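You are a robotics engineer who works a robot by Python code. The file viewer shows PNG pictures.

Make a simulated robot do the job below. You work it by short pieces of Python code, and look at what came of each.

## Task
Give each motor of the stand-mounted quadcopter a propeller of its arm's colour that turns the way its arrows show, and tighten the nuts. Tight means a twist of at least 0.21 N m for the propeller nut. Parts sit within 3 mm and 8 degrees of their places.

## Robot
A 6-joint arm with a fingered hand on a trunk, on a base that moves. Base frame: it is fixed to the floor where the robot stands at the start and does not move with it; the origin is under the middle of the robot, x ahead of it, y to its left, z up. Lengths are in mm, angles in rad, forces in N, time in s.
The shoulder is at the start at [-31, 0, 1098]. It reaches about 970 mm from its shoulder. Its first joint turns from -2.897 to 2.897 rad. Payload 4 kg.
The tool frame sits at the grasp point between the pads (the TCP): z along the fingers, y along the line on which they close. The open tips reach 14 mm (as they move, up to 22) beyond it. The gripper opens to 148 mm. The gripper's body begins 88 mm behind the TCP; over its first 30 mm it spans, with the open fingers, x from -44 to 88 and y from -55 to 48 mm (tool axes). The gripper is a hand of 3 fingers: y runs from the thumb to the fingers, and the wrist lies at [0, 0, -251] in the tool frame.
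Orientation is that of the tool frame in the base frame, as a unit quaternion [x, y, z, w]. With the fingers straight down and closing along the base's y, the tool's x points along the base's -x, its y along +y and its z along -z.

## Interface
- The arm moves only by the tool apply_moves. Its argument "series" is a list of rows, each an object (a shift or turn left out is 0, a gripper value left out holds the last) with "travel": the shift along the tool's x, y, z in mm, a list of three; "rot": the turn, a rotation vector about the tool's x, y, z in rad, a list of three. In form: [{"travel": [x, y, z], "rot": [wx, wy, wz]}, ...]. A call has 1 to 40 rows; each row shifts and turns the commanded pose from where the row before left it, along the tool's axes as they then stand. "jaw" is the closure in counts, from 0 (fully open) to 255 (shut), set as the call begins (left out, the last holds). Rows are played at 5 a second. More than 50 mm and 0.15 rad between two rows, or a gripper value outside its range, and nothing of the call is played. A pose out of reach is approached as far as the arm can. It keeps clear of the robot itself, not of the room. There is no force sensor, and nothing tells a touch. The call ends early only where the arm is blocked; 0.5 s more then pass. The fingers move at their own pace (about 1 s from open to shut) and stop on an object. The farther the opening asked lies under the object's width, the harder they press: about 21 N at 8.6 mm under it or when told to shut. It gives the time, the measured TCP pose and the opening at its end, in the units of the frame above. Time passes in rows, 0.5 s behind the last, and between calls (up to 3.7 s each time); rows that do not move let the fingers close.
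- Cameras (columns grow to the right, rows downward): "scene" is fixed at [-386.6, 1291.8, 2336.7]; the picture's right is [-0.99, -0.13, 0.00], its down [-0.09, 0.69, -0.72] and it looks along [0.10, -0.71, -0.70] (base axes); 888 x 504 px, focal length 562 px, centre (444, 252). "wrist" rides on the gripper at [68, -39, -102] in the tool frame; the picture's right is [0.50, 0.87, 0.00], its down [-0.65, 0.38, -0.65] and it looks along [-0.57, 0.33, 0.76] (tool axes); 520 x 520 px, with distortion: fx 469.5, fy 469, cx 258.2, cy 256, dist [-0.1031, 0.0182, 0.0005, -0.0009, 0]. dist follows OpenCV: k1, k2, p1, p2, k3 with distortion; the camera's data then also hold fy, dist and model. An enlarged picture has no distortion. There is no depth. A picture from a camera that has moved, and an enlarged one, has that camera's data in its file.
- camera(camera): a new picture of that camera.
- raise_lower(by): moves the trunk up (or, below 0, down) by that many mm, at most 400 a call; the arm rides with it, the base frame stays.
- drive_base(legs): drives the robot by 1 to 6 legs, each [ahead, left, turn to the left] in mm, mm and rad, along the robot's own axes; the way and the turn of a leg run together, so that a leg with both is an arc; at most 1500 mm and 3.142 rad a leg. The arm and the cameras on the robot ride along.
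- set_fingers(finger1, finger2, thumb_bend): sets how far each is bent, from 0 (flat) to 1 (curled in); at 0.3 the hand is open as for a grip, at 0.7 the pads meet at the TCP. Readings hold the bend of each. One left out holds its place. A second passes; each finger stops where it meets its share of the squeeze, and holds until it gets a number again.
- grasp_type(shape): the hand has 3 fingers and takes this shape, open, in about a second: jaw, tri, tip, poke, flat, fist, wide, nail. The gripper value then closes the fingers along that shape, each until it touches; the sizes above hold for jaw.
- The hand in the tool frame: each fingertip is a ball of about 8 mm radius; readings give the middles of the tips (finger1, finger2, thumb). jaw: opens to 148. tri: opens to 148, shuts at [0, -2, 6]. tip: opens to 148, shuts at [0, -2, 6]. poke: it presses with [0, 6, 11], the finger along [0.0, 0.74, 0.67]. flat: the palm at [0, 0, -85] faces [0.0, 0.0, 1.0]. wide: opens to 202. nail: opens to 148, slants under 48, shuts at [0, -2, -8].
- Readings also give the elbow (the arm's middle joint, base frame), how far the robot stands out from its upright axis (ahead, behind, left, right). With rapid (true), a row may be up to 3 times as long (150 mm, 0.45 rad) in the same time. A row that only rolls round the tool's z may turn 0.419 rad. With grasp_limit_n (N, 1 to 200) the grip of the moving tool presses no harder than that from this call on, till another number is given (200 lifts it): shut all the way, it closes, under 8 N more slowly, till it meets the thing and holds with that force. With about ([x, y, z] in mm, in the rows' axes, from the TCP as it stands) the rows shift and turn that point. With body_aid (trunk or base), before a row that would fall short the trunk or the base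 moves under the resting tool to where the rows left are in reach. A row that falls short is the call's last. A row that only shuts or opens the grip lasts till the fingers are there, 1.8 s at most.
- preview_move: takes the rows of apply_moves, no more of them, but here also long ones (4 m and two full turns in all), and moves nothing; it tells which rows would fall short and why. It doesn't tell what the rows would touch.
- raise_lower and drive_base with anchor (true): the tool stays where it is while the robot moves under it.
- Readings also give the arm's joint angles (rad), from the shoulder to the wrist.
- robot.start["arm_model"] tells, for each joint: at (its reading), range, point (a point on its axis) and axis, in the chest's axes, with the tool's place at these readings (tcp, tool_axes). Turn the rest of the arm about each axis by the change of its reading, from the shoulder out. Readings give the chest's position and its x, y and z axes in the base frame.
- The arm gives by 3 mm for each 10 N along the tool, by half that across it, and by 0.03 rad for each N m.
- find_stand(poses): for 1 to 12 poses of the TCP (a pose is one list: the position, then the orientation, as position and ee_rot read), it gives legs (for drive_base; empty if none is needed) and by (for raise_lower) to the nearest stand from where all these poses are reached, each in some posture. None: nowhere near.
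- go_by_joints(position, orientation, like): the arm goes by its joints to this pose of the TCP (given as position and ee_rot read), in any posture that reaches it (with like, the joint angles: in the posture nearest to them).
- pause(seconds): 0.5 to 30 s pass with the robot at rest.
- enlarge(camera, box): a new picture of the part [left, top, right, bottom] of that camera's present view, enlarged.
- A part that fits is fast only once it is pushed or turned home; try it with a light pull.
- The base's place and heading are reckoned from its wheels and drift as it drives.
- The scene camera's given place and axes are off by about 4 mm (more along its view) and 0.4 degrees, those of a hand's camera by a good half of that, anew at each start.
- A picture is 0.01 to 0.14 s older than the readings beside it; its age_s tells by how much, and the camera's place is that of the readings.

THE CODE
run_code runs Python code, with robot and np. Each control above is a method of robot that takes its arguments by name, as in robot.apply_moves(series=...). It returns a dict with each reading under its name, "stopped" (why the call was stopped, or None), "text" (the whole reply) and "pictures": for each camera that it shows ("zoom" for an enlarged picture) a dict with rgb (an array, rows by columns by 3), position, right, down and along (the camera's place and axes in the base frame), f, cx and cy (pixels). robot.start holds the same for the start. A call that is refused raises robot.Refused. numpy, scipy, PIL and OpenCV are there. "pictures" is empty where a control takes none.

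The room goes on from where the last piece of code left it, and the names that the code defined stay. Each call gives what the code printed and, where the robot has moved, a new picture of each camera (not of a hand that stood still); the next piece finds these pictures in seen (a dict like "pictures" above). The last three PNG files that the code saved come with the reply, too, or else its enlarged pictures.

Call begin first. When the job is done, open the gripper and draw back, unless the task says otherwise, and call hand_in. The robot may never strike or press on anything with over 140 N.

Request:
begin()

```text
The code runs in /workdir/runs/start0.
time_s: 0.0
position: [408.8, -215.2, 1173.1]
ee_rot: [0.0, 1.0, 0.0, 0.0]
opening: 147.7
shape: jaw
bend: [0.3, 0.3, 0.3]
fingertips: [[70.6, 41.0, 6.0], [-71.6, 41.0, 6.3], [-0.8, -82.5, 6.6]]
joint angles: [0.511, 0.148, 0.0, 1.463, 0.077, 1.396, -2.091]
elbow: [104.7, -48.5, 1448.0]
trunk travel left (down, up): [-250.0, 67.0]
robot x, y, heading: [-1.3, 1.2, -0.008]
stands out: [491.0, 293.0, 331.0, 306.0]
chest position: [-60.2, 0.3, 1102.7]
chest axes: [[0.988, 0.0, -0.1541], [0.0, 1.0, 0.0], [0.1541, 0.0, 0.988]]
at 0 s; pictures: scene, wrist
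```

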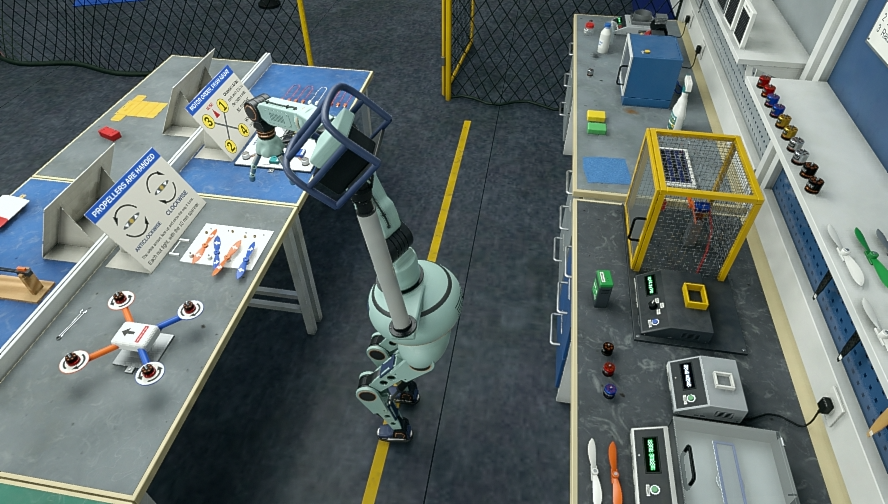

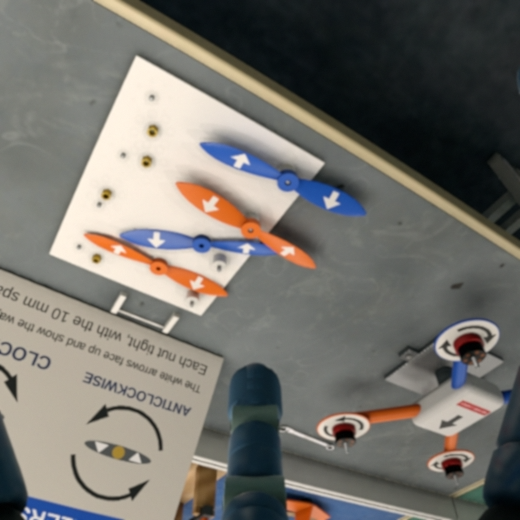

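```python
import pprint
s=robot.start
for k,v in s.items():
    if k not in('pictures','text'): print(k, v)
for c,p in s['pictures'].items():
    print(c,{k:v for k,v in p.items() if k!='rgb'})
from PIL import Image
def save(r,name,key='zoom'):
    Image.fromarray(np.array(r['pictures'][key]['rgb']).astype(np.uint8)).save(name)
    return r['pictures'][key]
z1=save(robot.enlarge(camera='scene',box=[40,270,220,400]),'a.png')
z2=save(robot.enlarge(camera='scene',box=[70,135,290,290]),'b.png')
z3=save(robot.enlarge(camera='scene',box=[170,55,330,190]),'c.png')
print({k:v for k,v in z1.items() if k!='rgb'}, z1['rgb'].shape)
```

```text
stopped None
time_s 0.0
position [408.8, -215.2, 1173.1]
ee_rot [0.0, 1.0, 0.0, 0.0]
opening 147.7
shape jaw
bend [0.3, 0.3, 0.3]
fingertips [[70.6, 41.0, 6.0], [-71.6, 41.0, 6.3], [-0.8, -82.5, 6.6]]
joint angles [0.511, 0.148, 0.0, 1.463, 0.077, 1.396, -2.091]
elbow [104.7, -48.5, 1448.0]
trunk travel left (down, up) [-250.0, 67.0]
robot x, y, heading [-1.3, 1.2, -0.008]
stands out [491.0, 293.0, 331.0, 306.0]
chest position [-60.2, 0.3, 1102.7]
chest axes [[0.988, 0.0, -0.1541], [0.0, 1.0, 0.0], [0.1541, 0.0, 0.988]]
arm_model {'at': [0.51156, 0.1487, 0.0, 1.46224, 0.07697, 1.39557, -2.09073], 'range': [[-2.86234, 2.86234], [-1.46608, 2.05949], [0.0, 0.0], [0.03491, 2.56563], [-2.86234, 2.86234], [-2.00713, 2.00713], [-3.00197, 3.00197]], 'point': [[30.0, 0.0, -167.5], [30.0, 0.0, 0.0], [44.5, -8.1, 111.1], [111.2, -45.6, 364.6], [208.9, -100.4, 398.2], [413.6, -215.3, 388.8], [424.4, -215.3, 319.6]], 'axis': [[0.0, 0.0, -1.0], [0.4895, 0.872, 0.0], [0.0, 0.0, 0.0], [0.4895, 0.872, 0.0], [0.8713, -0.4891, -0.0401], [0.4907, 0.8679, 0.0768], [0.1546, 0.0, -0.988]], 'slides': [False, False, False, False, False, False, False], 'tcp': [452.4,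 -215.3, 141.1], 'tool_axes': [[-0.988, -0.0001, -0.1546], [-0.0001, 1.0, 0.0], [0.1546, 0.0, -0.988]]}
scene {'position': array([-386.6, 1291.8, 2336.7]), 'right': array([-0.9911, -0.1333,  0.    ]), 'down': array([-0.0927,  0.6889, -0.7189]), 'along': array([ 0.0958, -0.7125, -0.6951]), 'f': 561.7, 'cx': 444.0, 'cy': 252.0, 'age_s': 0.095}
wrist {'position': array([ 342.5, -256.8, 1273.1]), 'right': array([-4.995e-01,  8.663e-01,  8.000e-04]), 'down': array([0.655 , 0.3771, 0.6548]), 'along': array([ 0.567 ,  0.3276, -0.7558]), 'f': 469.5, 'cx': 258.2, 'cy': 256.0, 'fy': 469.0, 'dist': array([-0.1031,  0.0182,  0.0005, -0.0009,  0.    ]), 'model': 'radial', 'age_s': 0.02}
{'position': array([-386.6, 1291.8, 2336.7]), 'right': array([-0.9911, -0.1333,  0.    ]), 'down': array([-0.0927,  0.6889, -0.7189]), 'along': array([ 0.0958, -0.7125, -0.6951]), 'f': 2177.7, 'cx': 1661.4, 'cy': -69.8, 'age_s': 0.095} (504, 888, 3)
at 0 s; pictures: a.png, b.png, c.png
```

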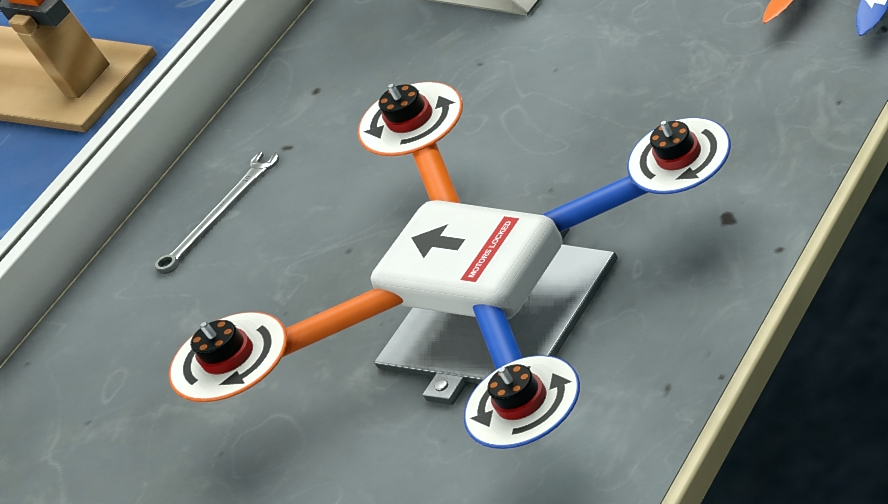

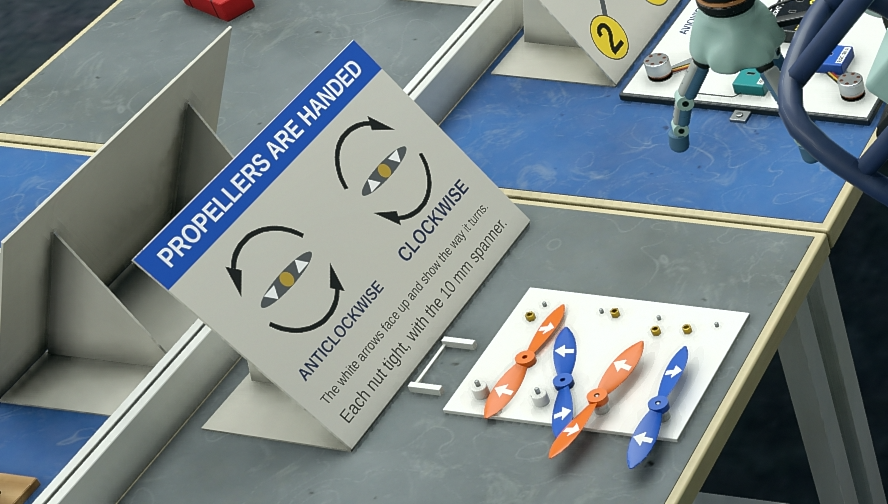

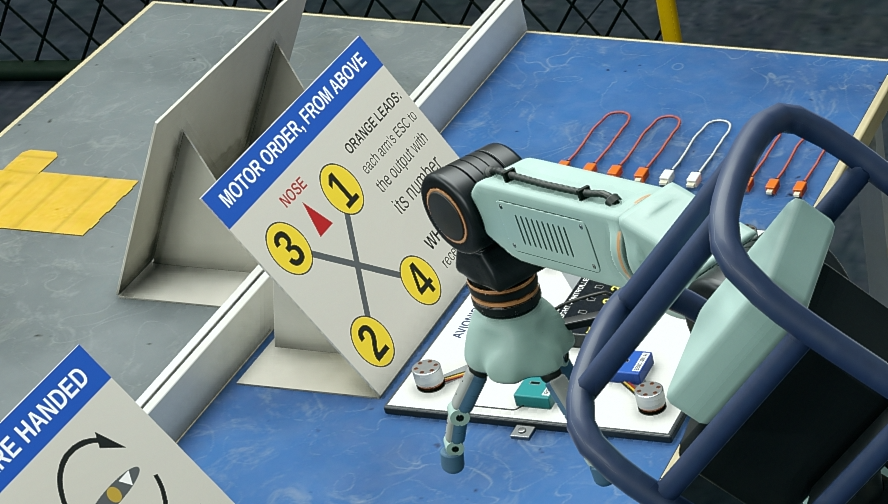

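```python
z1=save(robot.enlarge(camera='wrist',box=[40,50,380,390]),'a.png')
z2=save(robot.enlarge(camera='scene',box=[160,210,290,285]),'b.png')
z3=save(robot.enlarge(camera='wrist',box=[270,280,520,520]),'c.png')
print({k:v for k,v in z1.items() if k!='rgb'}, z1['rgb'].shape)
```

```text
{'position': array([ 342.5, -256.8, 1273.1]), 'right': array([-4.995e-01,  8.663e-01,  8.000e-04]), 'down': array([0.655 , 0.3771, 0.6548]), 'along': array([ 0.567 ,  0.3276, -0.7558]), 'f': 690.5, 'cx': 335.0, 'cy': 316.6, 'age_s': 0.02} (520, 520, 3)
at 0 s; pictures: a.png, b.png, c.png
```

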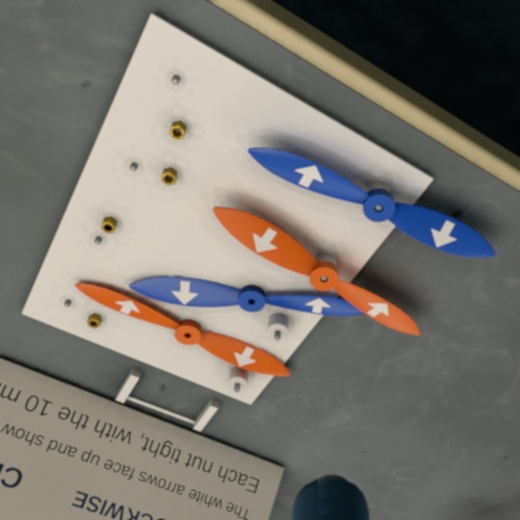

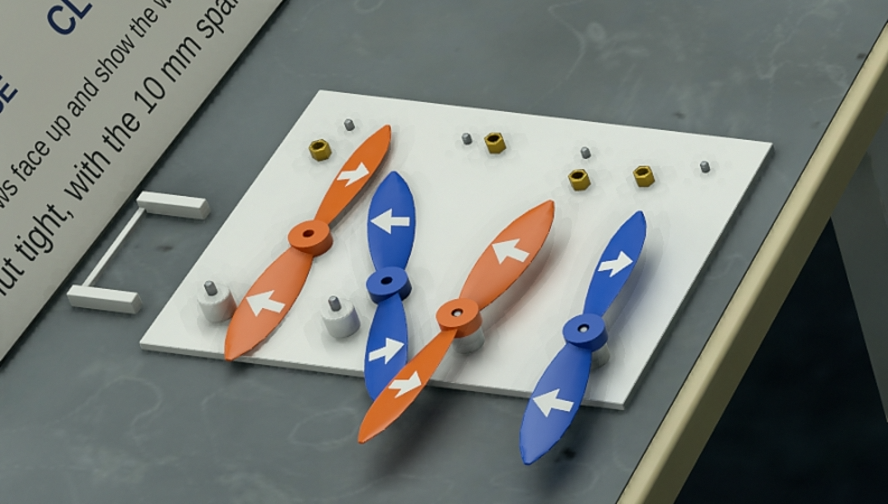

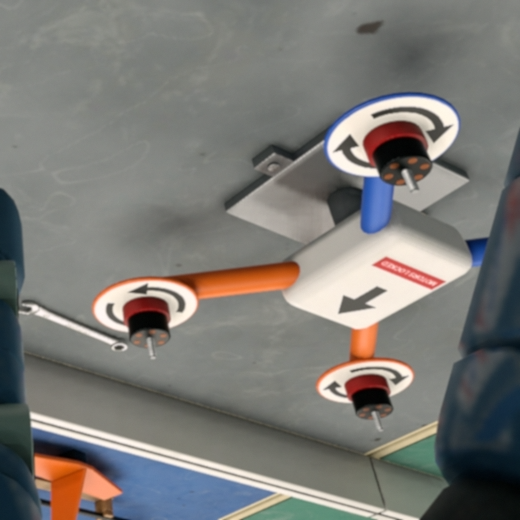

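```python
import cv2
from scipy.spatial.transform import Rotation as Rot
np.set_printoptions(precision=2,suppress=True,linewidth=160)
def ray(p,u,v):
    if 'dist' in p and p['dist'] is not None:
        K=np.array([[p['f'],0,p['cx']],[0,p.get('fy',p['f']),p['cy']],[0,0,1.]])
        x,y=cv2.undistortPoints(np.array([[[u,v]]],float),K,np.array(p['dist'],float))[0,0]
    else:
        x,y=(u-p['cx'])/p['f'],(v-p['cy'])/p.get('fy',p['f'])
    d=x*np.array(p['right'])+y*np.array(p['down'])+np.array(p['along'])
    return np.array(p['position'],float),d/np.linalg.norm(d)
def onz(p,u,v,z):
    o,d=ray(p,u,v); return o+d*(z-o[2])/d[2]
def tri(obs):
    A=np.zeros((3,3));b=np.zeros(3);rs=[ray(*o) for o in obs]
    for o,d in rs:
        M=np.eye(3)-np.outer(d,d);A+=M;b+=M@o
    X=np.linalg.solve(A,b)
    return X,np.array([np.linalg.norm(np.cross(X-o,d)) for o,d in rs])
def proj(p,X):
    X=np.asarray(X,float);q=X-np.array(p['position'])
    x=q@np.array(p['right']);y=q@np.array(p['down']);z=q@np.array(p['along'])
    x=x/z;y=y/z
    if 'dist' in p and p['dist'] is not None:
        k1,k2,p1,p2,k3=p['dist'];r2=x*x+y*y;k=1+k1*r2+k2*r2*r2+k3*r2**3
        x,y=x*k+2*p1*x*y+p2*(r2+2*x*x),y*k+p1*(r2+2*y*y)+2*p2*x*y
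    return np.stack([p['f']*x+p['cx'],p.get('fy',p['f'])*y+p['cy']],-1)
zq=robot.enlarge(camera='scene',box=[40,270,220,400])['pictures']['zoom']
pts={'nutA':((94,321),(320,149)),'nutB':((109,224),(495,142)),'nutC':((169,176),(579,179)),'nutD':((178,129),(644,175)),
'O1':((188,332),(308,233)),'B1':((251,297),(387,281)),'O2':((323,279),(457,313)),'B2':((378,208),(583,328)),
'c1':((152,13),(772,143)),'c2':((22,313),(320,90)),'c3':((251,404),(140,345)),'c4':((433,179),(624,405))}
for k,(a,b) in pts.items(): print(k,*tri([(z1,*a),(z2,*b)]))
pts={'mBnear':((414,189),(665,123)),'mOnear':((153,357),(391,86)),'mOfar':((379,429),(205,324)),'ring':((120,346),(167,263)),'open':((28,308),(264,161))}
for k,(a,b) in pts.items(): print(k,*tri([(z3,*a),(zq,*b)]))
print(onz(zq,504,368,960))
print(robot.start['text'])
```

```text
nutA [ 780.54 -240.36  829.67] [1.16 1.16]
nutB [ 679.48 -260.19  829.27] [0.81 0.81]
nutC [ 617.53 -235.63  829.22] [1.14 1.14]
nutD [ 580.19 -243.51  829.6 ] [0.89 0.89]
O1 [ 752.22 -166.59  831.96] [0.27 0.27]
B1 [ 690.87 -135.91  830.53] [0.21 0.21]
O2 [ 630.29 -100.46  848.47] [1.6 1.6]
B2 [554.95 -97.89 848.67] [1.35 1.35]
c1 [ 518.24 -286.11  824.4 ] [1.03 1.03]
c2 [ 807.35 -296.14  824.82] [0.98 0.98]
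c3 [815.71 -76.36 822.67] [1.69 1.69]
c4 [525.98 -66.69 822.79] [2.13 2.13]
mBnear [609.94 205.54 942.03] [1.62 1.62]
mOnear [860.96 197.78 942.89] [1.23 1.23]
mOfar [870.37 447.19 941.22] [1.72 1.72]
ring [1048.65  320.4   822.17] [1.5 1.5]
open [1035.33  201.12  819.53] [1.37 1.37]
[603.61 466.79 960.  ]
time_s: 0.0
position: [408.8, -215.2, 1173.1]
ee_rot: [0.0, 1.0, 0.0, 0.0]
opening: 147.7
shape: jaw
bend: [0.3, 0.3, 0.3]
fingertips: [[70.6, 41.0, 6.0], [-71.6, 41.0, 6.3], [-0.8, -82.5, 6.6]]
joint angles: [0.511, 0.148, 0.0, 1.463, 0.077, 1.396, -2.091]
elbow: [104.7, -48.5, 1448.0]
trunk travel left (down, up): [-250.0, 67.0]
robot x, y, heading: [-1.3, 1.2, -0.008]
stands out: [491.0, 293.0, 331.0, 306.0]
chest position: [-60.2, 0.3, 1102.7]
chest axes: [[0.988, 0.0, -0.1541], [0.0, 1.0, 0.0], [0.1541, 0.0, 0.988]]
at 0 s; pictures: 008_zoom.png
```

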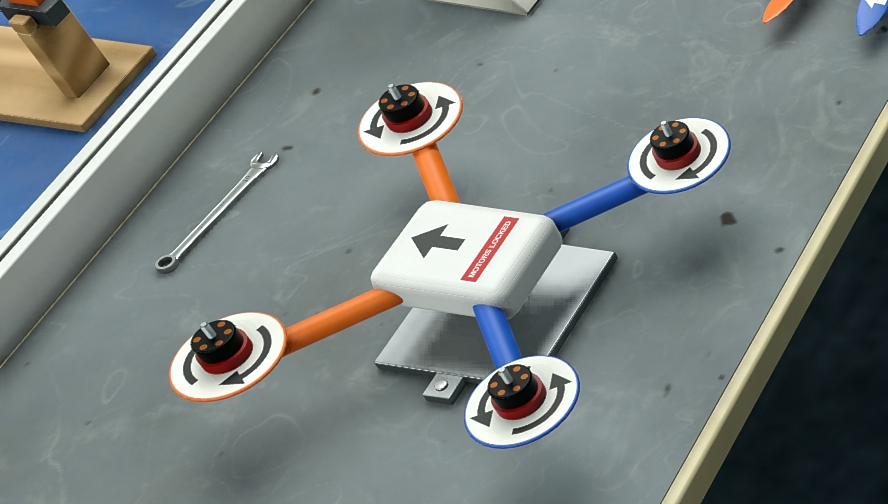

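```python
def Rdown(yaw):
    # yaw=0: tool x=-X, y=+Y ; yaw: turned anticlockwise seen from above
    return Rot.from_euler('z',yaw)*Rot.from_quat([0,1,0,0])
def P(p,yaw=0): return list(map(float,p))+list(Rdown(yaw).as_quat())
tests={'tray':[P([780,-240,835]),P([555,-98,850]),P([580,-243,835]),P([780,-240,1000])],
'motors':[P([610,205,950]),P([861,198,950]),P([870,447,950]),P([619,455,950]),P([870,447,1020])],
'spanner':[P([1042,260,830]),P([1042,260,1000])]}
tests['all']=tests['tray']+tests['motors']
tests['ms']=tests['spanner']+tests['motors']
for k,v in tests.items():
    r=robot.find_stand(poses=v); print(k,r['text'])
z=save(robot.enlarge(camera='scene',box=[240,60,500,460]),'a.png')
```

```text
tray legs: [[300.0, -75.0, 0.0]]
by: 0.0
motors legs: [[375.0, 300.0, 0.0]]
by: 0.0
spanner legs: [[525.0, 225.0, 0.0]]
by: -200.0
all legs: [[450.0, 150.0, 0.0]]
by: -100.0
ms legs: [[450.0, 225.0, 0.0]]
by: -100.0
at 0 s; pictures: scene, wrist, a.png
```

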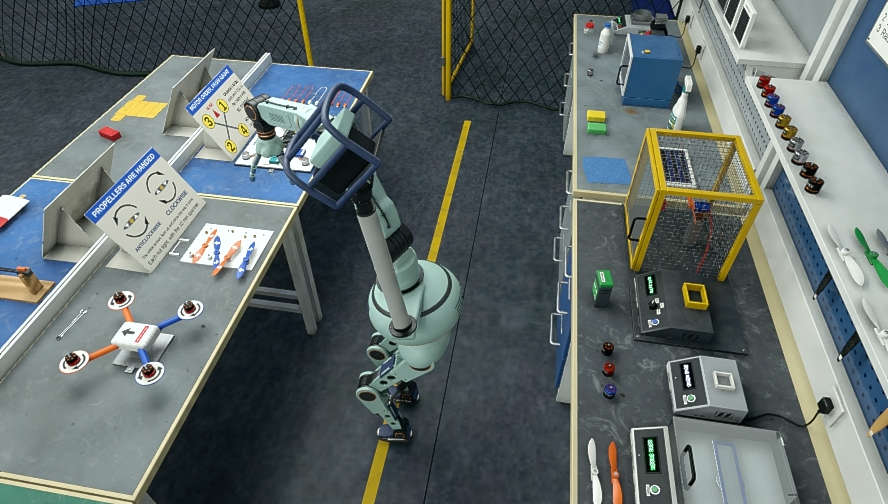

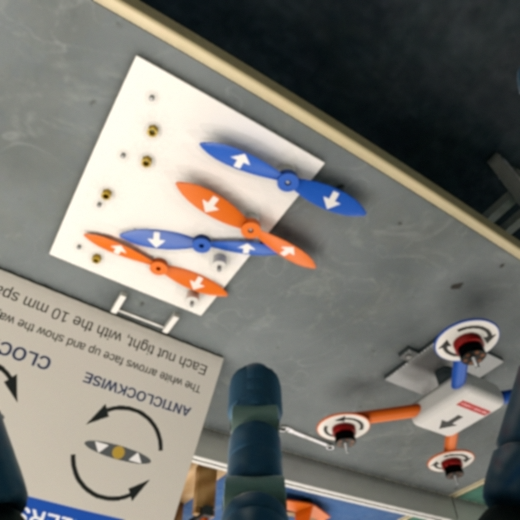

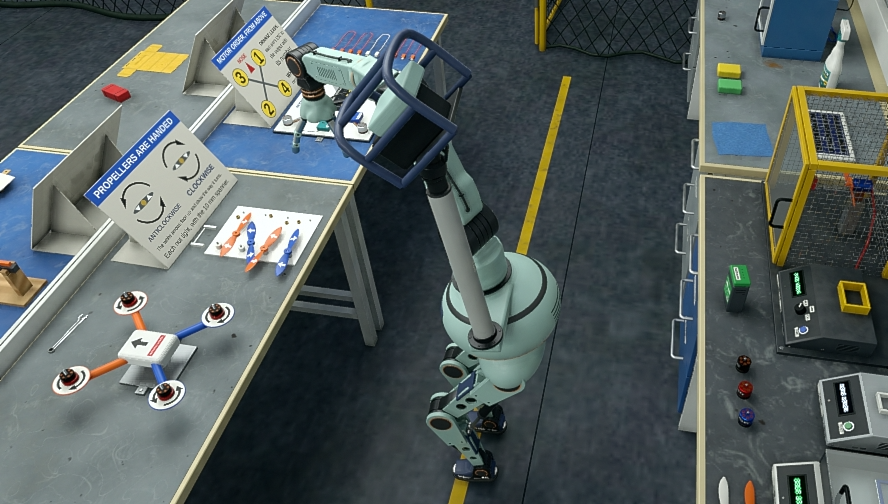

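```python
sc=robot.start['pictures']['scene']; wr=robot.start['pictures']['wrist']
for uv in [(296,207),(137,499),(220,347)]: print('edge',onz(sc,*uv,820))
for uv in [(120,0),(520,245),(300,110)]: print('edge w',onz(wr,*uv,820))
def ony(p,u,v,y):
    o,d=ray(p,u,v); return o+d*(y-o[1])/d[1]
c=ony(sc,415,305,0);print('body',c,46/562*np.linalg.norm(c-sc['position']))
print('knee L',ony(sc,368,397,110),'knee R',ony(sc,378,352,-110),'foot',onz(sc,378,437,20),onz(sc,412,437,20))
print('table leg',onz(sc,315,333,0),onz(sc,252,305,300))
print('sign',onz(sc,151,272,830),onz(sc,205,203,830),tri([(wr,224,355),(sc,151,272)]))
print('divider',onz(sc,0,375,820),onz(sc,100,270,820))
```

```text
edge [ 480.27 -451.06  820.  ]
edge [508.41 786.78 820.  ]
edge [496.21 283.69 820.  ]
edge w [ 482.   -317.88  820.  ]
edge w [496.8  223.96 820.  ]
edge w [ 491.2  -121.64  820.  ]
body [-107.87    0.    798.25] 166.00269407821096
knee L [ 84.56 110.   322.12] knee R [  91.3  -110.    327.26] foot [ 65.18 123.49  20.  ] [-83.97 103.43  20.  ]
table leg [ 520.41 -412.36    0.  ] [ 750.18 -315.1   300.  ]
sign [887.6   -1.11 830.  ] [ 865.66 -413.82  830.  ] (array([889.54,  -4.78, 822.71]), array([3.29, 3.29]))
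divider [1141.49  480.05  820.  ] [1091.38    6.05  820.  ]
at 0 s; pictures: none, as the robot has not moved
```

```python
ST={}
def upd(r):
    ST['r']=r; ST['p']=np.array(r['position'],float); ST['R']=Rot.from_quat(r['ee_rot']); return r
upd(robot.start)
def brief(r=None):
    r=r or ST['r']
    R=Rot.from_quat(r['ee_rot']); M=R.as_matrix()
    yaw=np.arctan2(-M[0,1],M[1,1])
    print('t',r['time_s'],'p',r['position'],'yaw %.1f'%np.degrees(yaw),'z',np.round(M[:,2],4).tolist(),'open',r['opening'],'tips',r['fingertips'],'q',r['joint angles'],'stop',r['stopped'])
def jaw(j,n=1,lim=None):
    kw={} if lim is None else {'grasp_limit_n':lim}
    return upd(robot.apply_moves(series=[{'jaw':int(j)}]+[{}]*(n-1),**kw))
def tile(imgs,name,cols=3,labels=None):
    imgs=[np.ascontiguousarray(np.array(i).astype(np.uint8)).copy() for i in imgs]
    h=max(i.shape[0] for i in imgs);w=max(i.shape[1] for i in imgs)
    rows=(len(imgs)+cols-1)//cols
    out=np.zeros((rows*h,min(cols,len(imgs))*w,3),np.uint8)
    for k,i in enumerate(imgs):
        if labels: cv2.putText(i,str(labels[k]),(5,20),cv2.FONT_HERSHEY_SIMPLEX,0.6,(255,255,0),2)
        out[k//cols*h:k//cols*h+i.shape[0],k%cols*w:k%cols*w+i.shape[1]]=i
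    Image.fromarray(out).save(name)
ims=[];lab=[]
for sh in ['tri','tip','nail']:
    r=upd(robot.grasp_type(shape=sh)); print(sh,r['opening'],r['fingertips'],r['bend'])
    for j in [170,215,255]:
        r=jaw(j,2); print(sh,j,r['opening'],r['fingertips'],r['bend'],r['position'],r['ee_rot'])
        if j>170:
            ims.append(r['pictures']['wrist']['rgb']);lab.append(sh+str(j))
tile(ims,'a.png',3,lab)
print(r['text'])
```

```text
tri 147.7 [[70.6, 41.0, 6.0], [-71.6, 41.0, 6.3], [-0.8, -82.5, 6.6]] [0.3, 0.3, 0.3]
Traceback (most recent call last):
  File "code6", line 27, in <module>
    r=jaw(j,2); print(sh,j,r['opening'],r['fingertips'],r['bend'],r['position'],r['ee_rot'])
  File "code6", line 13, in jaw
    return upd(robot.apply_moves(series=[{'jaw':int(j)}]+[{}]*(n-1),**kw))
               ~~~~~~~~~~~~~~~~~^^^^^^^^^^^^^^^^^^^^^^^^^^^^^^^^^^^^^^^^^
Refused: a row must be an object with the names that the interface gives
at 1 s; pictures: scene, wrist
```

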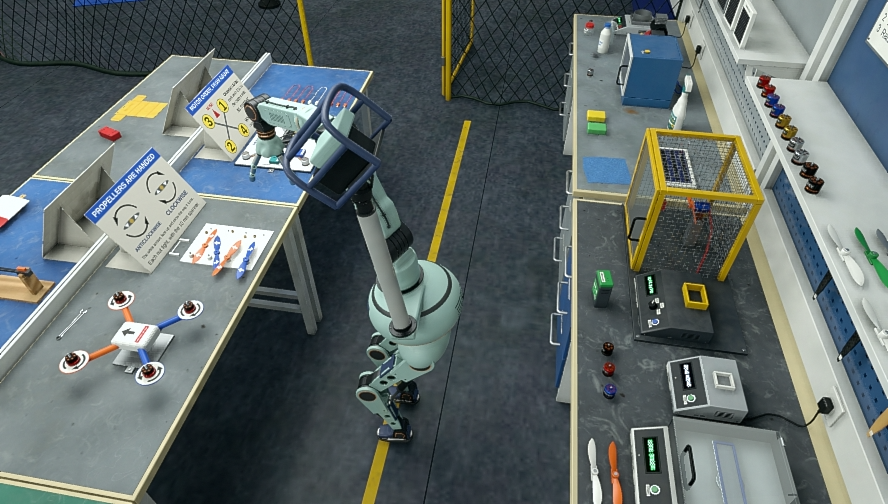

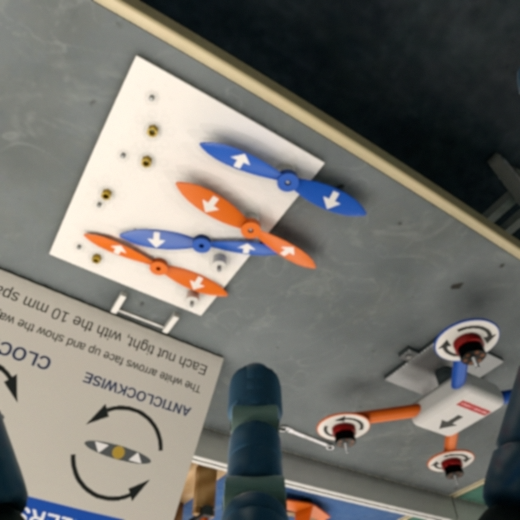

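```python
Z0={'travel':[0,0,0],'rot':[0,0,0]}
def jaw(j,n=1,lim=None):
    kw={} if lim is None else {'grasp_limit_n':lim}
    return upd(robot.apply_moves(series=[Z0]*n,jaw=j,**kw))
ims=[];lab=[]
for sh in ['tri','tip','nail']:
    r=upd(robot.grasp_type(shape=sh)); print(sh,r['opening'],r['fingertips'],r['bend'])
    for j in [170,215,255]:
        r=jaw(j,2); print(sh,j,r['opening'],r['fingertips'],r['bend'],r['position'],r['ee_rot'])
        if j>170:
            ims.append(r['pictures']['wrist']['rgb']);lab.append(sh+str(j))
tile(ims,'a.png',3,lab)
print(r['text'])
```

```text
tri 147.7 [[70.6, 41.0, 6.0], [-71.6, 41.0, 6.3], [-0.8, -82.5, 6.6]] [0.3, 0.3, 0.3]
tri 170 50.0 [[27.2, 16.0, 5.4], [-27.4, 15.0, 5.9], [0.1, -32.1, 5.5]] [0.57, 0.57, 0.56] [408.8, -215.2, 1173.1] [0.0, 1.0, 0.0, 0.0]
tri 215 23.3 [[15.8, 8.3, 6.0], [-15.8, 9.0, 5.7], [-0.7, -19.1, 6.7]] [0.64, 0.64, 0.64] [408.8, -215.2, 1173.1] [0.0, 1.0, 0.0, 0.0]
Traceback (most recent call last):
  File "code7", line 12, in <module>
    ims.append(r['pictures']['wrist']['rgb']);lab.append(sh+str(j))
               ~~~~~~~~~~~~~^^^^^^^^^
KeyError: 'wrist'
at 6 s; pictures: scene, wrist
```

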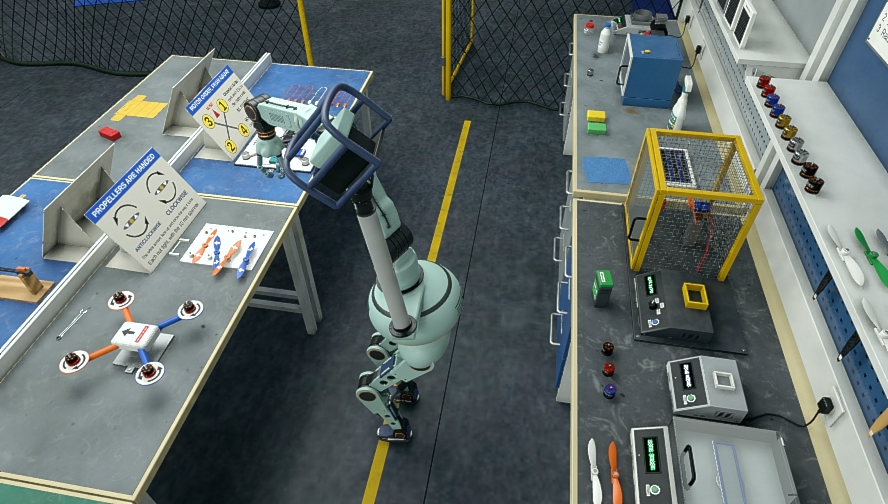

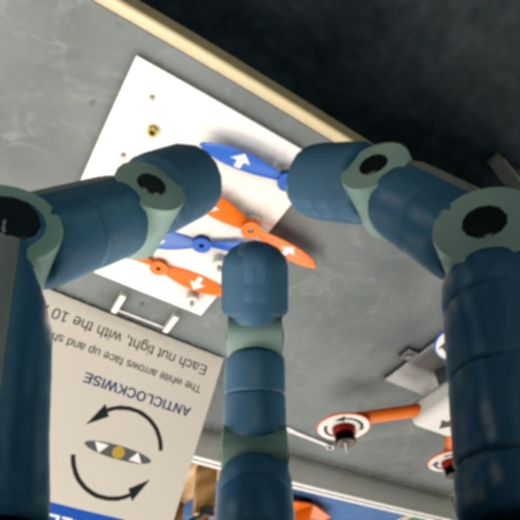

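```python
def cam(c='wrist'):
    r=robot.camera(camera=c); return r['pictures'][c]
def zoom(box,c='wrist'):
    r=robot.enlarge(camera=c,box=[int(round(b)) for b in box]); return r['pictures']['zoom']
ims=[];lab=[]
for sh,js in [('tri',[255]),('tip',[215]),('nail',[150,190,215,235,255])]:
    r=upd(robot.grasp_type(shape=sh)); print(sh,r['opening'],r['fingertips'],r['bend'])
    for j in js:
        r=jaw(j,2); print(sh,j,r['opening'],r['fingertips'],r['bend'],r['position'],r['ee_rot'])
        if j>170:
            ims.append(cam()['rgb']);lab.append(sh+str(j))
tile(ims,'a.png',3,lab)
z=zoom([235,115,305,185],'scene');tile([z['rgb']],'b.png')
print(r['text'])
```

```text
tri 136.8 [[70.4, 39.9, 6.3], [-70.0, 39.6, 6.1], [0.0, -78.7, 7.0]] [0.31, 0.31, 0.33]
tri 255 50.1 [[7.0, 2.5, 6.9], [-6.0, 2.1, 6.4], [0.0, -68.2, 5.9]] [0.7, 0.7, 0.4] [408.8, -215.2, 1173.1] [0.0, 1.0, 0.0, 0.0]
tip 139.1 [[65.1, 37.8, 8.8], [-65.0, 37.5, 8.5], [0.3, -80.9, 5.7]] [0.33, 0.33, 0.32]
tip 215 24.0 [[16.1, 8.5, 5.6], [-15.6, 9.0, 5.5], [-0.1, -20.1, 6.0]] [0.64, 0.64, 0.64] [408.8, -215.2, 1173.1] [0.0, 1.0, 0.0, 0.0]
nail 138.7 [[69.5, 41.3, 7.8], [-70.4, 40.6, 7.0], [0.1, -80.3, 7.0]] [0.31, 0.31, 0.33]
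nail 150 60.6 [[33.1, 18.6, -0.7], [-32.4, 19.2, -0.6], [-0.2, -39.4, 0.4]] [0.55, 0.55, 0.45] [408.8, -215.2, 1173.1] [0.0, 1.0, 0.0, 0.0]
nail 190 36.0 [[22.1, 12.6, -7.6], [-22.2, 12.5, -8.3], [0.2, -26.0, -8.0]] [0.65, 0.65, 0.53] [408.8, -215.2, 1173.1] [0.0, 1.0, 0.0, 0.0]
nail 215 22.7 [[15.7, 9.5, -8.3], [-16.6, 8.6, -8.8], [-0.1, -19.4, -8.7]] [0.7, 0.7, 0.57] [408.8, -215.2, 1173.1] [0.0, 1.0, 0.0, 0.0]
nail 235 11.2 [[10.3, 6.1, -9.0], [-10.2, 5.7, -9.5], [-0.2, -13.4, -9.0]] [0.73, 0.73, 0.61] [408.8, -215.2, 1173.1] [0.0, 1.0, 0.0, 0.0]
nail 255 0.2 [[5.1, 3.9, -7.9], [-5.4, 2.3, -6.9], [-0.4, -5.8, -8.5]] [0.75, 0.75, 0.84] [408.8, -215.2, 1173.1] [0.0, 1.0, 0.0, 0.0]
time_s: 25.6
position: [408.8, -215.2, 1173.1]
ee_rot: [0.0, 1.0, 0.0, 0.0]
opening: 0.2
shape: nail
bend: [0.75, 0.75, 0.84]
fingertips: [[5.1, 3.9, -7.9], [-5.4, 2.3, -6.9], [-0.4, -5.8, -8.5]]
joint angles: [0.511, 0.148, 0.0, 1.463, 0.077, 1.396, -2.091]
elbow: [104.7, -48.5, 1448.0]
joints allow a turn about the tool's z of: [5.061, -0.873]
trunk travel left (down, up): [-250.0, 67.0]
robot x, y, heading: [-1.3, 1.2, -0.008]
stands out: [466.0, 293.0, 331.0, 277.0]
chest position: [-60.2, 0.3, 1102.7]
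chest axes: [[0.988, 0.0, -0.1542], [0.0, 1.0, 0.0], [0.1542, 0.0, 0.988]]
at 26 s; pictures: scene, wrist, a.png, b.png
```

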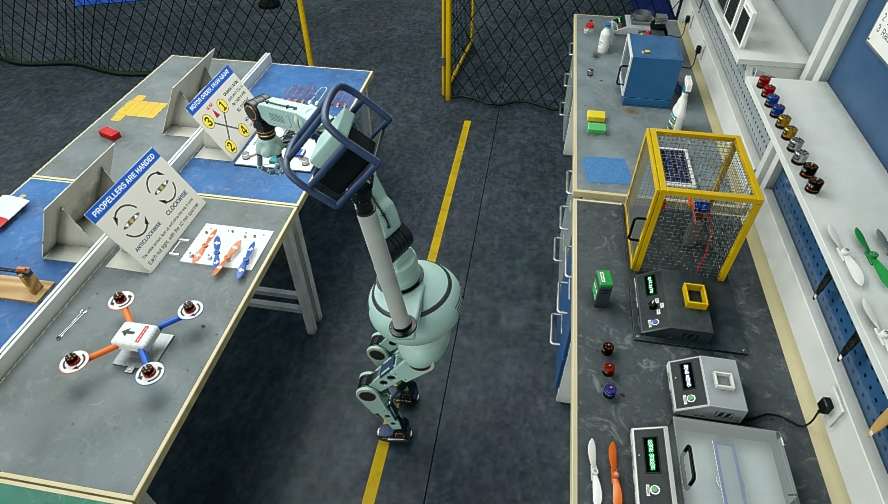

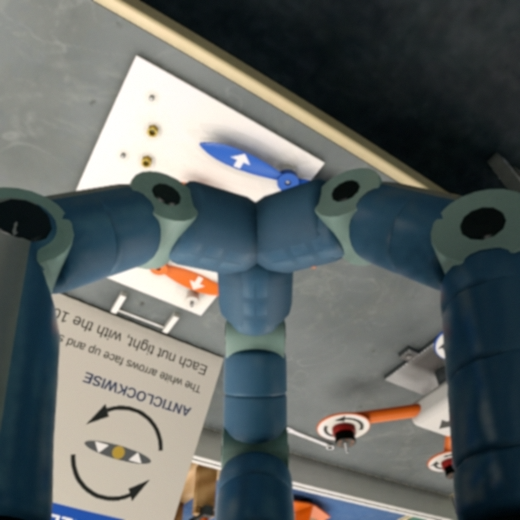

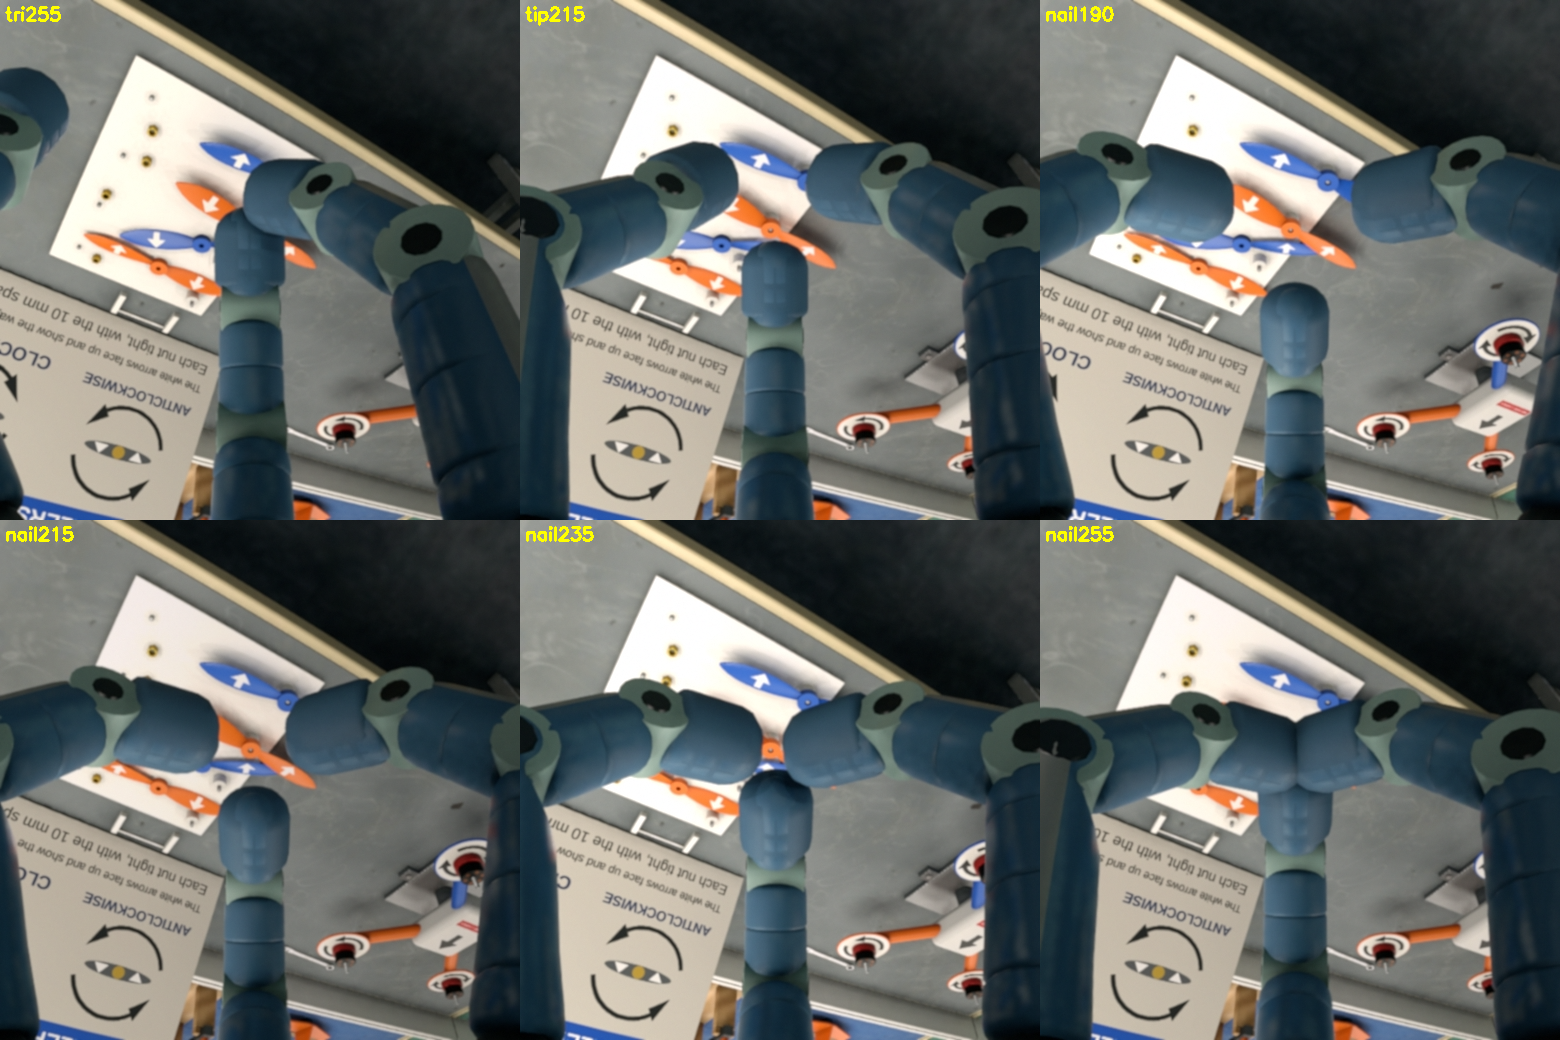

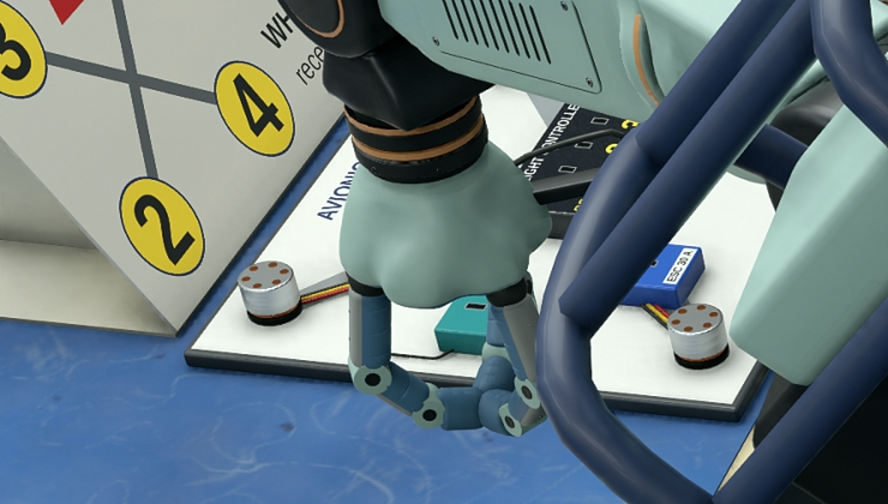

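```python
r=upd(robot.grasp_type(shape='tri'))
r=upd(robot.drive_base(legs=[[330,130,0.008]])); print(r['text'])
```

```text
time_s: 29.3
position: [737.1, -74.3, 1172.3]
ee_rot: [-0.006, 1.0, 0.001, 0.0]
opening: 147.3
shape: tri
bend: [0.3, 0.3, 0.29]
fingertips: [[71.5, 41.2, 6.0], [-71.3, 40.9, 6.4], [0.2, -82.1, 5.9]]
joint angles: [0.511, 0.148, 0.0, 1.463, 0.077, 1.396, -2.091]
elbow: [429.9, 92.5, 1443.4]
trunk travel left (down, up): [-250.0, 67.0]
robot x, y, heading: [327.7, 136.5, 0.013]
stands out: [492.0, 293.0, 331.0, 306.0]
chest position: [266.1, 135.0, 1103.6]
chest axes: [[0.9879, 0.012, -0.1544], [-0.0122, 0.9999, -0.0002], [0.1544, 0.002, 0.988]]
at 29 s; pictures: scene, wrist
```

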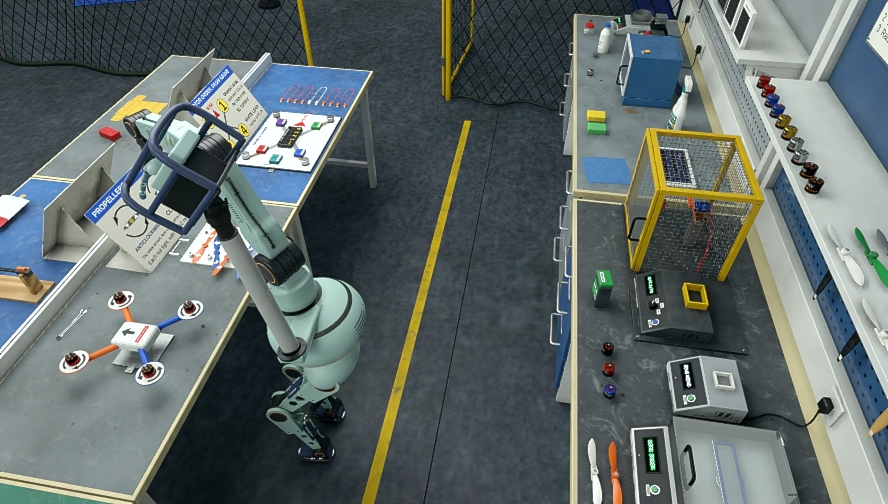

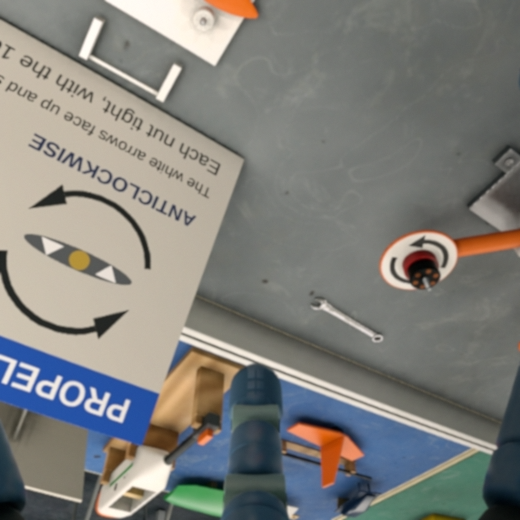

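```python
AM=robot.start['arm_model']
def fk_chest(q):
    T=np.eye(4)
    for i in range(7):
        a=np.array(AM['axis'][i]);
        if np.linalg.norm(a)<0.5: continue
        a=a/np.linalg.norm(a);pt=np.array(AM['point'][i])
        Rm=Rot.from_rotvec(a*(q[i]-AM['at'][i])).as_matrix()
        M=np.eye(4);M[:3,:3]=Rm;M[:3,3]=pt-Rm@pt;T=T@M
    return T[:3,:3]@np.array(AM['tcp'])+T[:3,3], T[:3,:3]@np.array(AM['tool_axes']).T
def fk(q,r=None):
    r=r or ST['r'];C=np.array(r['chest axes']).T;p,R=fk_chest(q)
    return C@p+np.array(r['chest position']),C@R
from scipy.optimize import least_squares
def ik(p,R,q0=None,r=None):
    q0=np.array(q0 if q0 is not None else ST['r']['joint angles'],float);idx=[0,1,3,4,5,6]
    def f(x):
        q=q0.copy();q[idx]=x;pp,RR=fk(q,r)
        return np.r_[pp-p,300*(Rot.from_matrix(RR)*R.inv()).as_rotvec()]
    s=least_squares(f,q0[idx]);q=q0.copy();q[idx]=s.x
    return q,np.linalg.norm(s.fun)
print(fk(ST['r']['joint angles']))
CMD={'p':ST['p'].copy(),'R':ST['R']}
def resync(): CMD['p']=ST['p'].copy();CMD['R']=ST['R']
def rows_to(wps,step=40,rstep=0.12,p0=None,R0=None):
    p0=CMD['p'] if p0 is None else p0;R0=CMD['R'] if R0 is None else R0;rows=[]
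    for p1,R1 in wps:
        p1=np.array(p1,float)
        if isinstance(R1,tuple): rv=np.array(R1,float)   # explicit rotvec in base frame
        else: rv=(R1*R0.inv()).as_rotvec()
        n=max(1,int(np.ceil(max(np.linalg.norm(p1-p0)/step,np.linalg.norm(rv)/rstep)-1e-9)))
        pa,Ra=p0,R0
        for k in range(1,n+1):
            pb=p0+(p1-p0)*k/n;Rb=Rot.from_rotvec(rv*k/n)*R0
            rows.append(({'travel':[float(x) for x in Ra.inv().apply(pb-pa)],'rot':[float(x) for x in (Ra.inv()*Rb).as_rotvec()]},pb,Rb))
            pa,Ra=pb,Rb
        p0,R0=pa,Ra
    return rows
def play(rows,**kw):
    for i in range(0,len(rows),40):
        ch=rows[i:i+40]
        r=upd(robot.apply_moves(series=[c[0] for c in ch],**kw))
        if r['stopped']:
            print('STOPPED',r['stopped']);resync();return r
        CMD['p'],CMD['R']=ch[-1][1].copy(),ch[-1][2]
    return r
def yaw_of(R):
    M=R.as_matrix();y=np.degrees(np.arctan2(M[1,1]*0-M[0,1]-M[1,0],M[1,1]-M[0,0]))
    return y
def cur_yaw():
    # unwrapped by the joints
    q=ST['r']['joint angles'];est=np.degrees(-q[0]-q[6]-1.58+ST['r']['robot x, y, heading'][2])
    y=yaw_of(CMD['R']);return y+360*np.round((est-y)/360)
def goto(p=None,yaw=None,step=40,rstep=0.12,**kw):
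    p=CMD['p'] if p is None else np.array(p,float)
    y0=cur_yaw();yaw=y0 if yaw is None else yaw
    n=max(1,int(np.ceil(abs(yaw-y0)/90)))
    wps=[(CMD['p']+(p-CMD['p'])*k/n,Rdown(np.radians(y0+(yaw-y0)*k/n))) for k in range(1,n+1)]
    return play(rows_to(wps,step,rstep),**kw)
def rel(d,**kw): return play(rows_to([(CMD['p']+np.array(d,float),CMD['R'])],kw.pop('step',40)),**kw)
def err(): return ST['p']-CMD['p'], np.degrees((ST['R']*CMD['R'].inv()).as_rotvec())
print(cur_yaw())
for nm,p in dict(nutA=[780,-240,835],B2=[555,-98,850],mBn=[610,205,940],mOf=[870,447,1000],mBf=[619,455,950],mOn=[861,198,950]).items():
    print(nm,*ik(np.array(p),Rdown(-1.0)))
r=goto([640,-190,1000],-30);brief();print(err())
```

```text
(array([ 737.24,  -74.14, 1173.26]), array([[-1.  , -0.01, -0.  ],
       [-0.01,  1.  ,  0.  ],
       [ 0.  ,  0.  , -1.  ]]))
0.6875411037429462
nutA [ 0.68  0.83  0.    1.33  0.13  0.86 -1.31] 1.558832176683505e-13
B2 [ 0.75  0.35  0.    2.35  0.32  0.34 -1.61] 1.399416217265336e-13
mBn [-0.22  0.02  0.    2.39 -0.06  0.57 -0.29] 3.2636496516477484e-13
mOf [-0.51  0.74  0.    0.98 -0.08  1.29 -0.03] 2.7096702721548645e-12
mBf [-0.8   0.31  0.    1.96 -0.16  0.77  0.35] 3.662841317683269e-13
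mOn [-0.1   0.52  0.    1.51 -0.02  0.96 -0.45] 2.816002337266133e-13
t 31.1 p [642.0, -189.3, 998.5] yaw -30.0 z [-0.0001, -0.0082, -1.0] open 147.3 tips [[71.5, 41.2, 6.0], [-71.3, 40.9, 6.4], [0.2, -82.1, 5.9]] q [0.806, 0.279, 0.0, 1.836, 0.14, 0.918, -1.92] stop None
(array([ 2. ,  0.7, -1.5]), array([-0.47,  0.01, -0.02]))
at 31 s; pictures: scene, wrist
```

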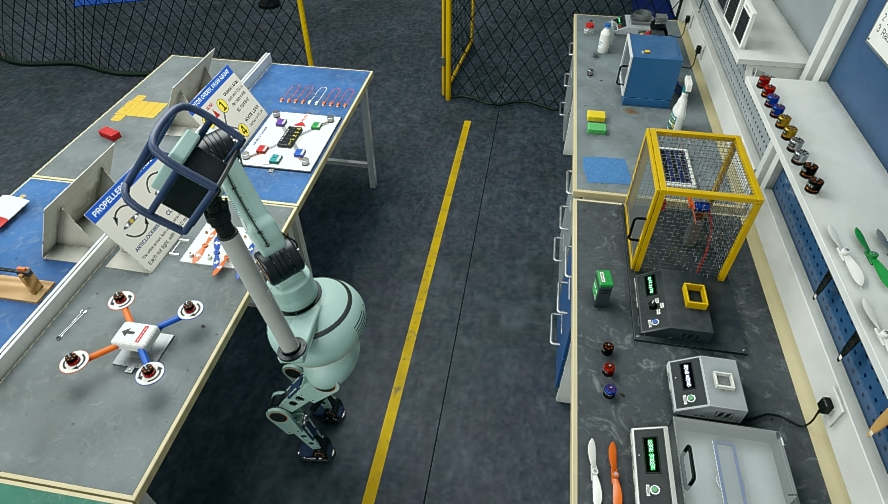

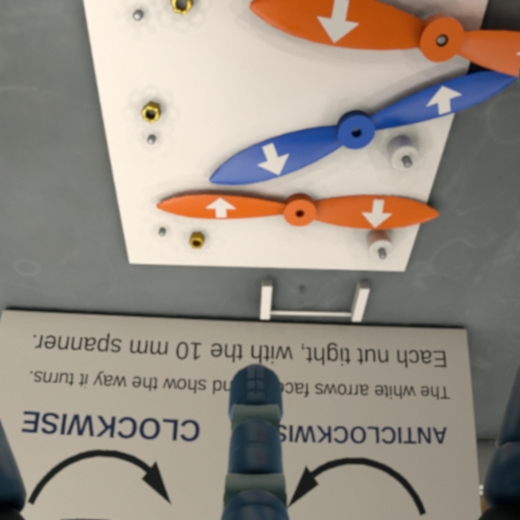

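```python
r=upd(robot.pause(seconds=1.0));brief();print(err())
CAL=[]
def snap(tag=None):
    r=robot.camera(camera='wrist');p=r['pictures']['wrist'];upd(r)
    return {'pic':p,'p':np.array(r['position']),'q':np.array(r['ee_rot']),'j':r['joint angles'],'chest':(r['chest position'],r['chest axes']),'tag':tag,'cmd':(CMD['p'].copy(),CMD['R'])}
def lookpose(T,yaw,h):
    # TCP place h above T such that T is near the picture's middle
    az=np.radians(yaw+30);d=(h+102)*0.865-78-0.25*(h+102)*0.5
    return np.array([T[0]-d*np.cos(az),T[1]-d*np.sin(az),T[2]+h])
T=np.array([650,-190,828.])
for yaw,h in [(-30,130),(15,150),(-75,130),(-120,150),(-165,130),(-210,140),(-240,120),(-100,190)]:
    goto(lookpose(T,yaw,h),yaw);upd(robot.pause(seconds=0.6))
    CAL.append(snap(yaw));print(yaw,CMD['p'],*err(),ST['r']['joint angles'],ST['r']['chest position'])
tile([c['pic']['rgb'] for c in CAL],'a.png',3,[c['tag'] for c in CAL])
```

```text
t 32.1 p [641.2, -189.9, 999.1] yaw -29.9 z [0.0039, -0.001, -1.0] open 147.3 tips [[71.5, 41.2, 6.0], [-71.3, 40.9, 6.4], [0.2, -82.1, 5.9]] q [0.808, 0.281, 0.0, 1.834, 0.141, 0.922, -1.922] stop None
(array([ 1.2,  0.1, -0.9]), array([-0.06, -0.22,  0.09]))
Traceback (most recent call last):
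  File "code11", line 14, in <module>
    CAL.append(snap(yaw));print(yaw,CMD['p'],*err(),ST['r']['joint angles'],ST['r']['chest position'])
               ~~~~^^^^^
  File "code11", line 5, in snap
    r=robot.camera(camera='wrist');p=r['pictures']['wrist'];upd(r)
                                                            ~~~^^^
  File "code6", line 4, in upd
    ST['r']=r; ST['p']=np.array(r['position'],float); ST['R']=Rot.from_quat(r['ee_rot']); return r
                                ~^^^^^^^^^^^^
KeyError: 'position'
at 34 s; pictures: scene, wrist
```

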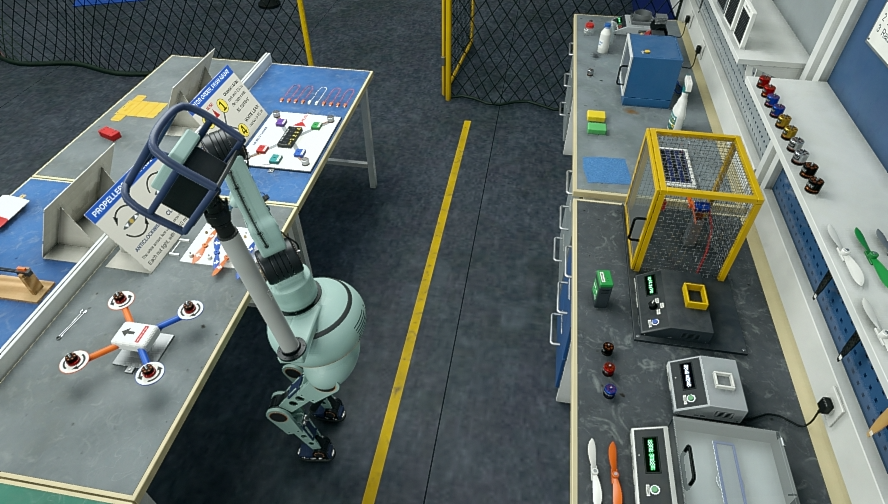

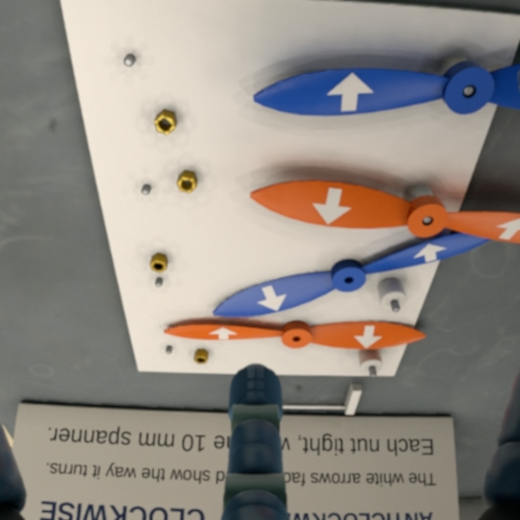

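```python
def snap(tag=None,wait=0.5):
    if wait: upd(robot.pause(seconds=wait))
    r=ST['r'];p=cam()
    return {'pic':p,'p':np.array(r['position']),'q':np.array(r['ee_rot']),'j':r['joint angles'],'chest':(r['chest position'],r['chest axes']),'tag':tag,'cmd':(CMD['p'].copy(),CMD['R']),'tips':np.array(r['fingertips'])}
CAL=[]
for yaw,h in [(-30,130),(15,150),(-75,130),(-120,150),(-165,130),(-210,140),(-240,120),(-100,190)]:
    goto(lookpose(T,yaw,h),yaw)
    CAL.append(snap(yaw,1.0));print(yaw,CMD['p'],*err(),ST['r']['joint angles'],ST['r']['chest position'])
tile([c['pic']['rgb'] for c in CAL],'a.png',3,[c['tag'] for c in CAL])
for c in CAL:
    R=Rot.from_quat(c['q']);p=c['pic']
    print(R.inv().apply(p['position']-c['p']),np.round(R.inv().apply(p['right']),4).tolist(),np.round(R.inv().apply(p['along']),4).tolist())
```

```text
Traceback (most recent call last):
  File "code12", line 8, in <module>
    goto(lookpose(T,yaw,h),yaw)
    ~~~~^^^^^^^^^^^^^^^^^^^^^^^
  File "code10", line 57, in goto
    y0=cur_yaw();yaw=y0 if yaw is None else yaw
  File "code10", line 53, in cur_yaw
    q=ST['r']['joint angles'];est=np.degrees(-q[0]-q[6]-1.58+ST['r']['robot x, y, heading'][2])
      ~~~~~~~^^^^^^^^^^^^^^^^
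KeyError: 'joint angles'
at 34 s; pictures: none, as the robot has not moved
```

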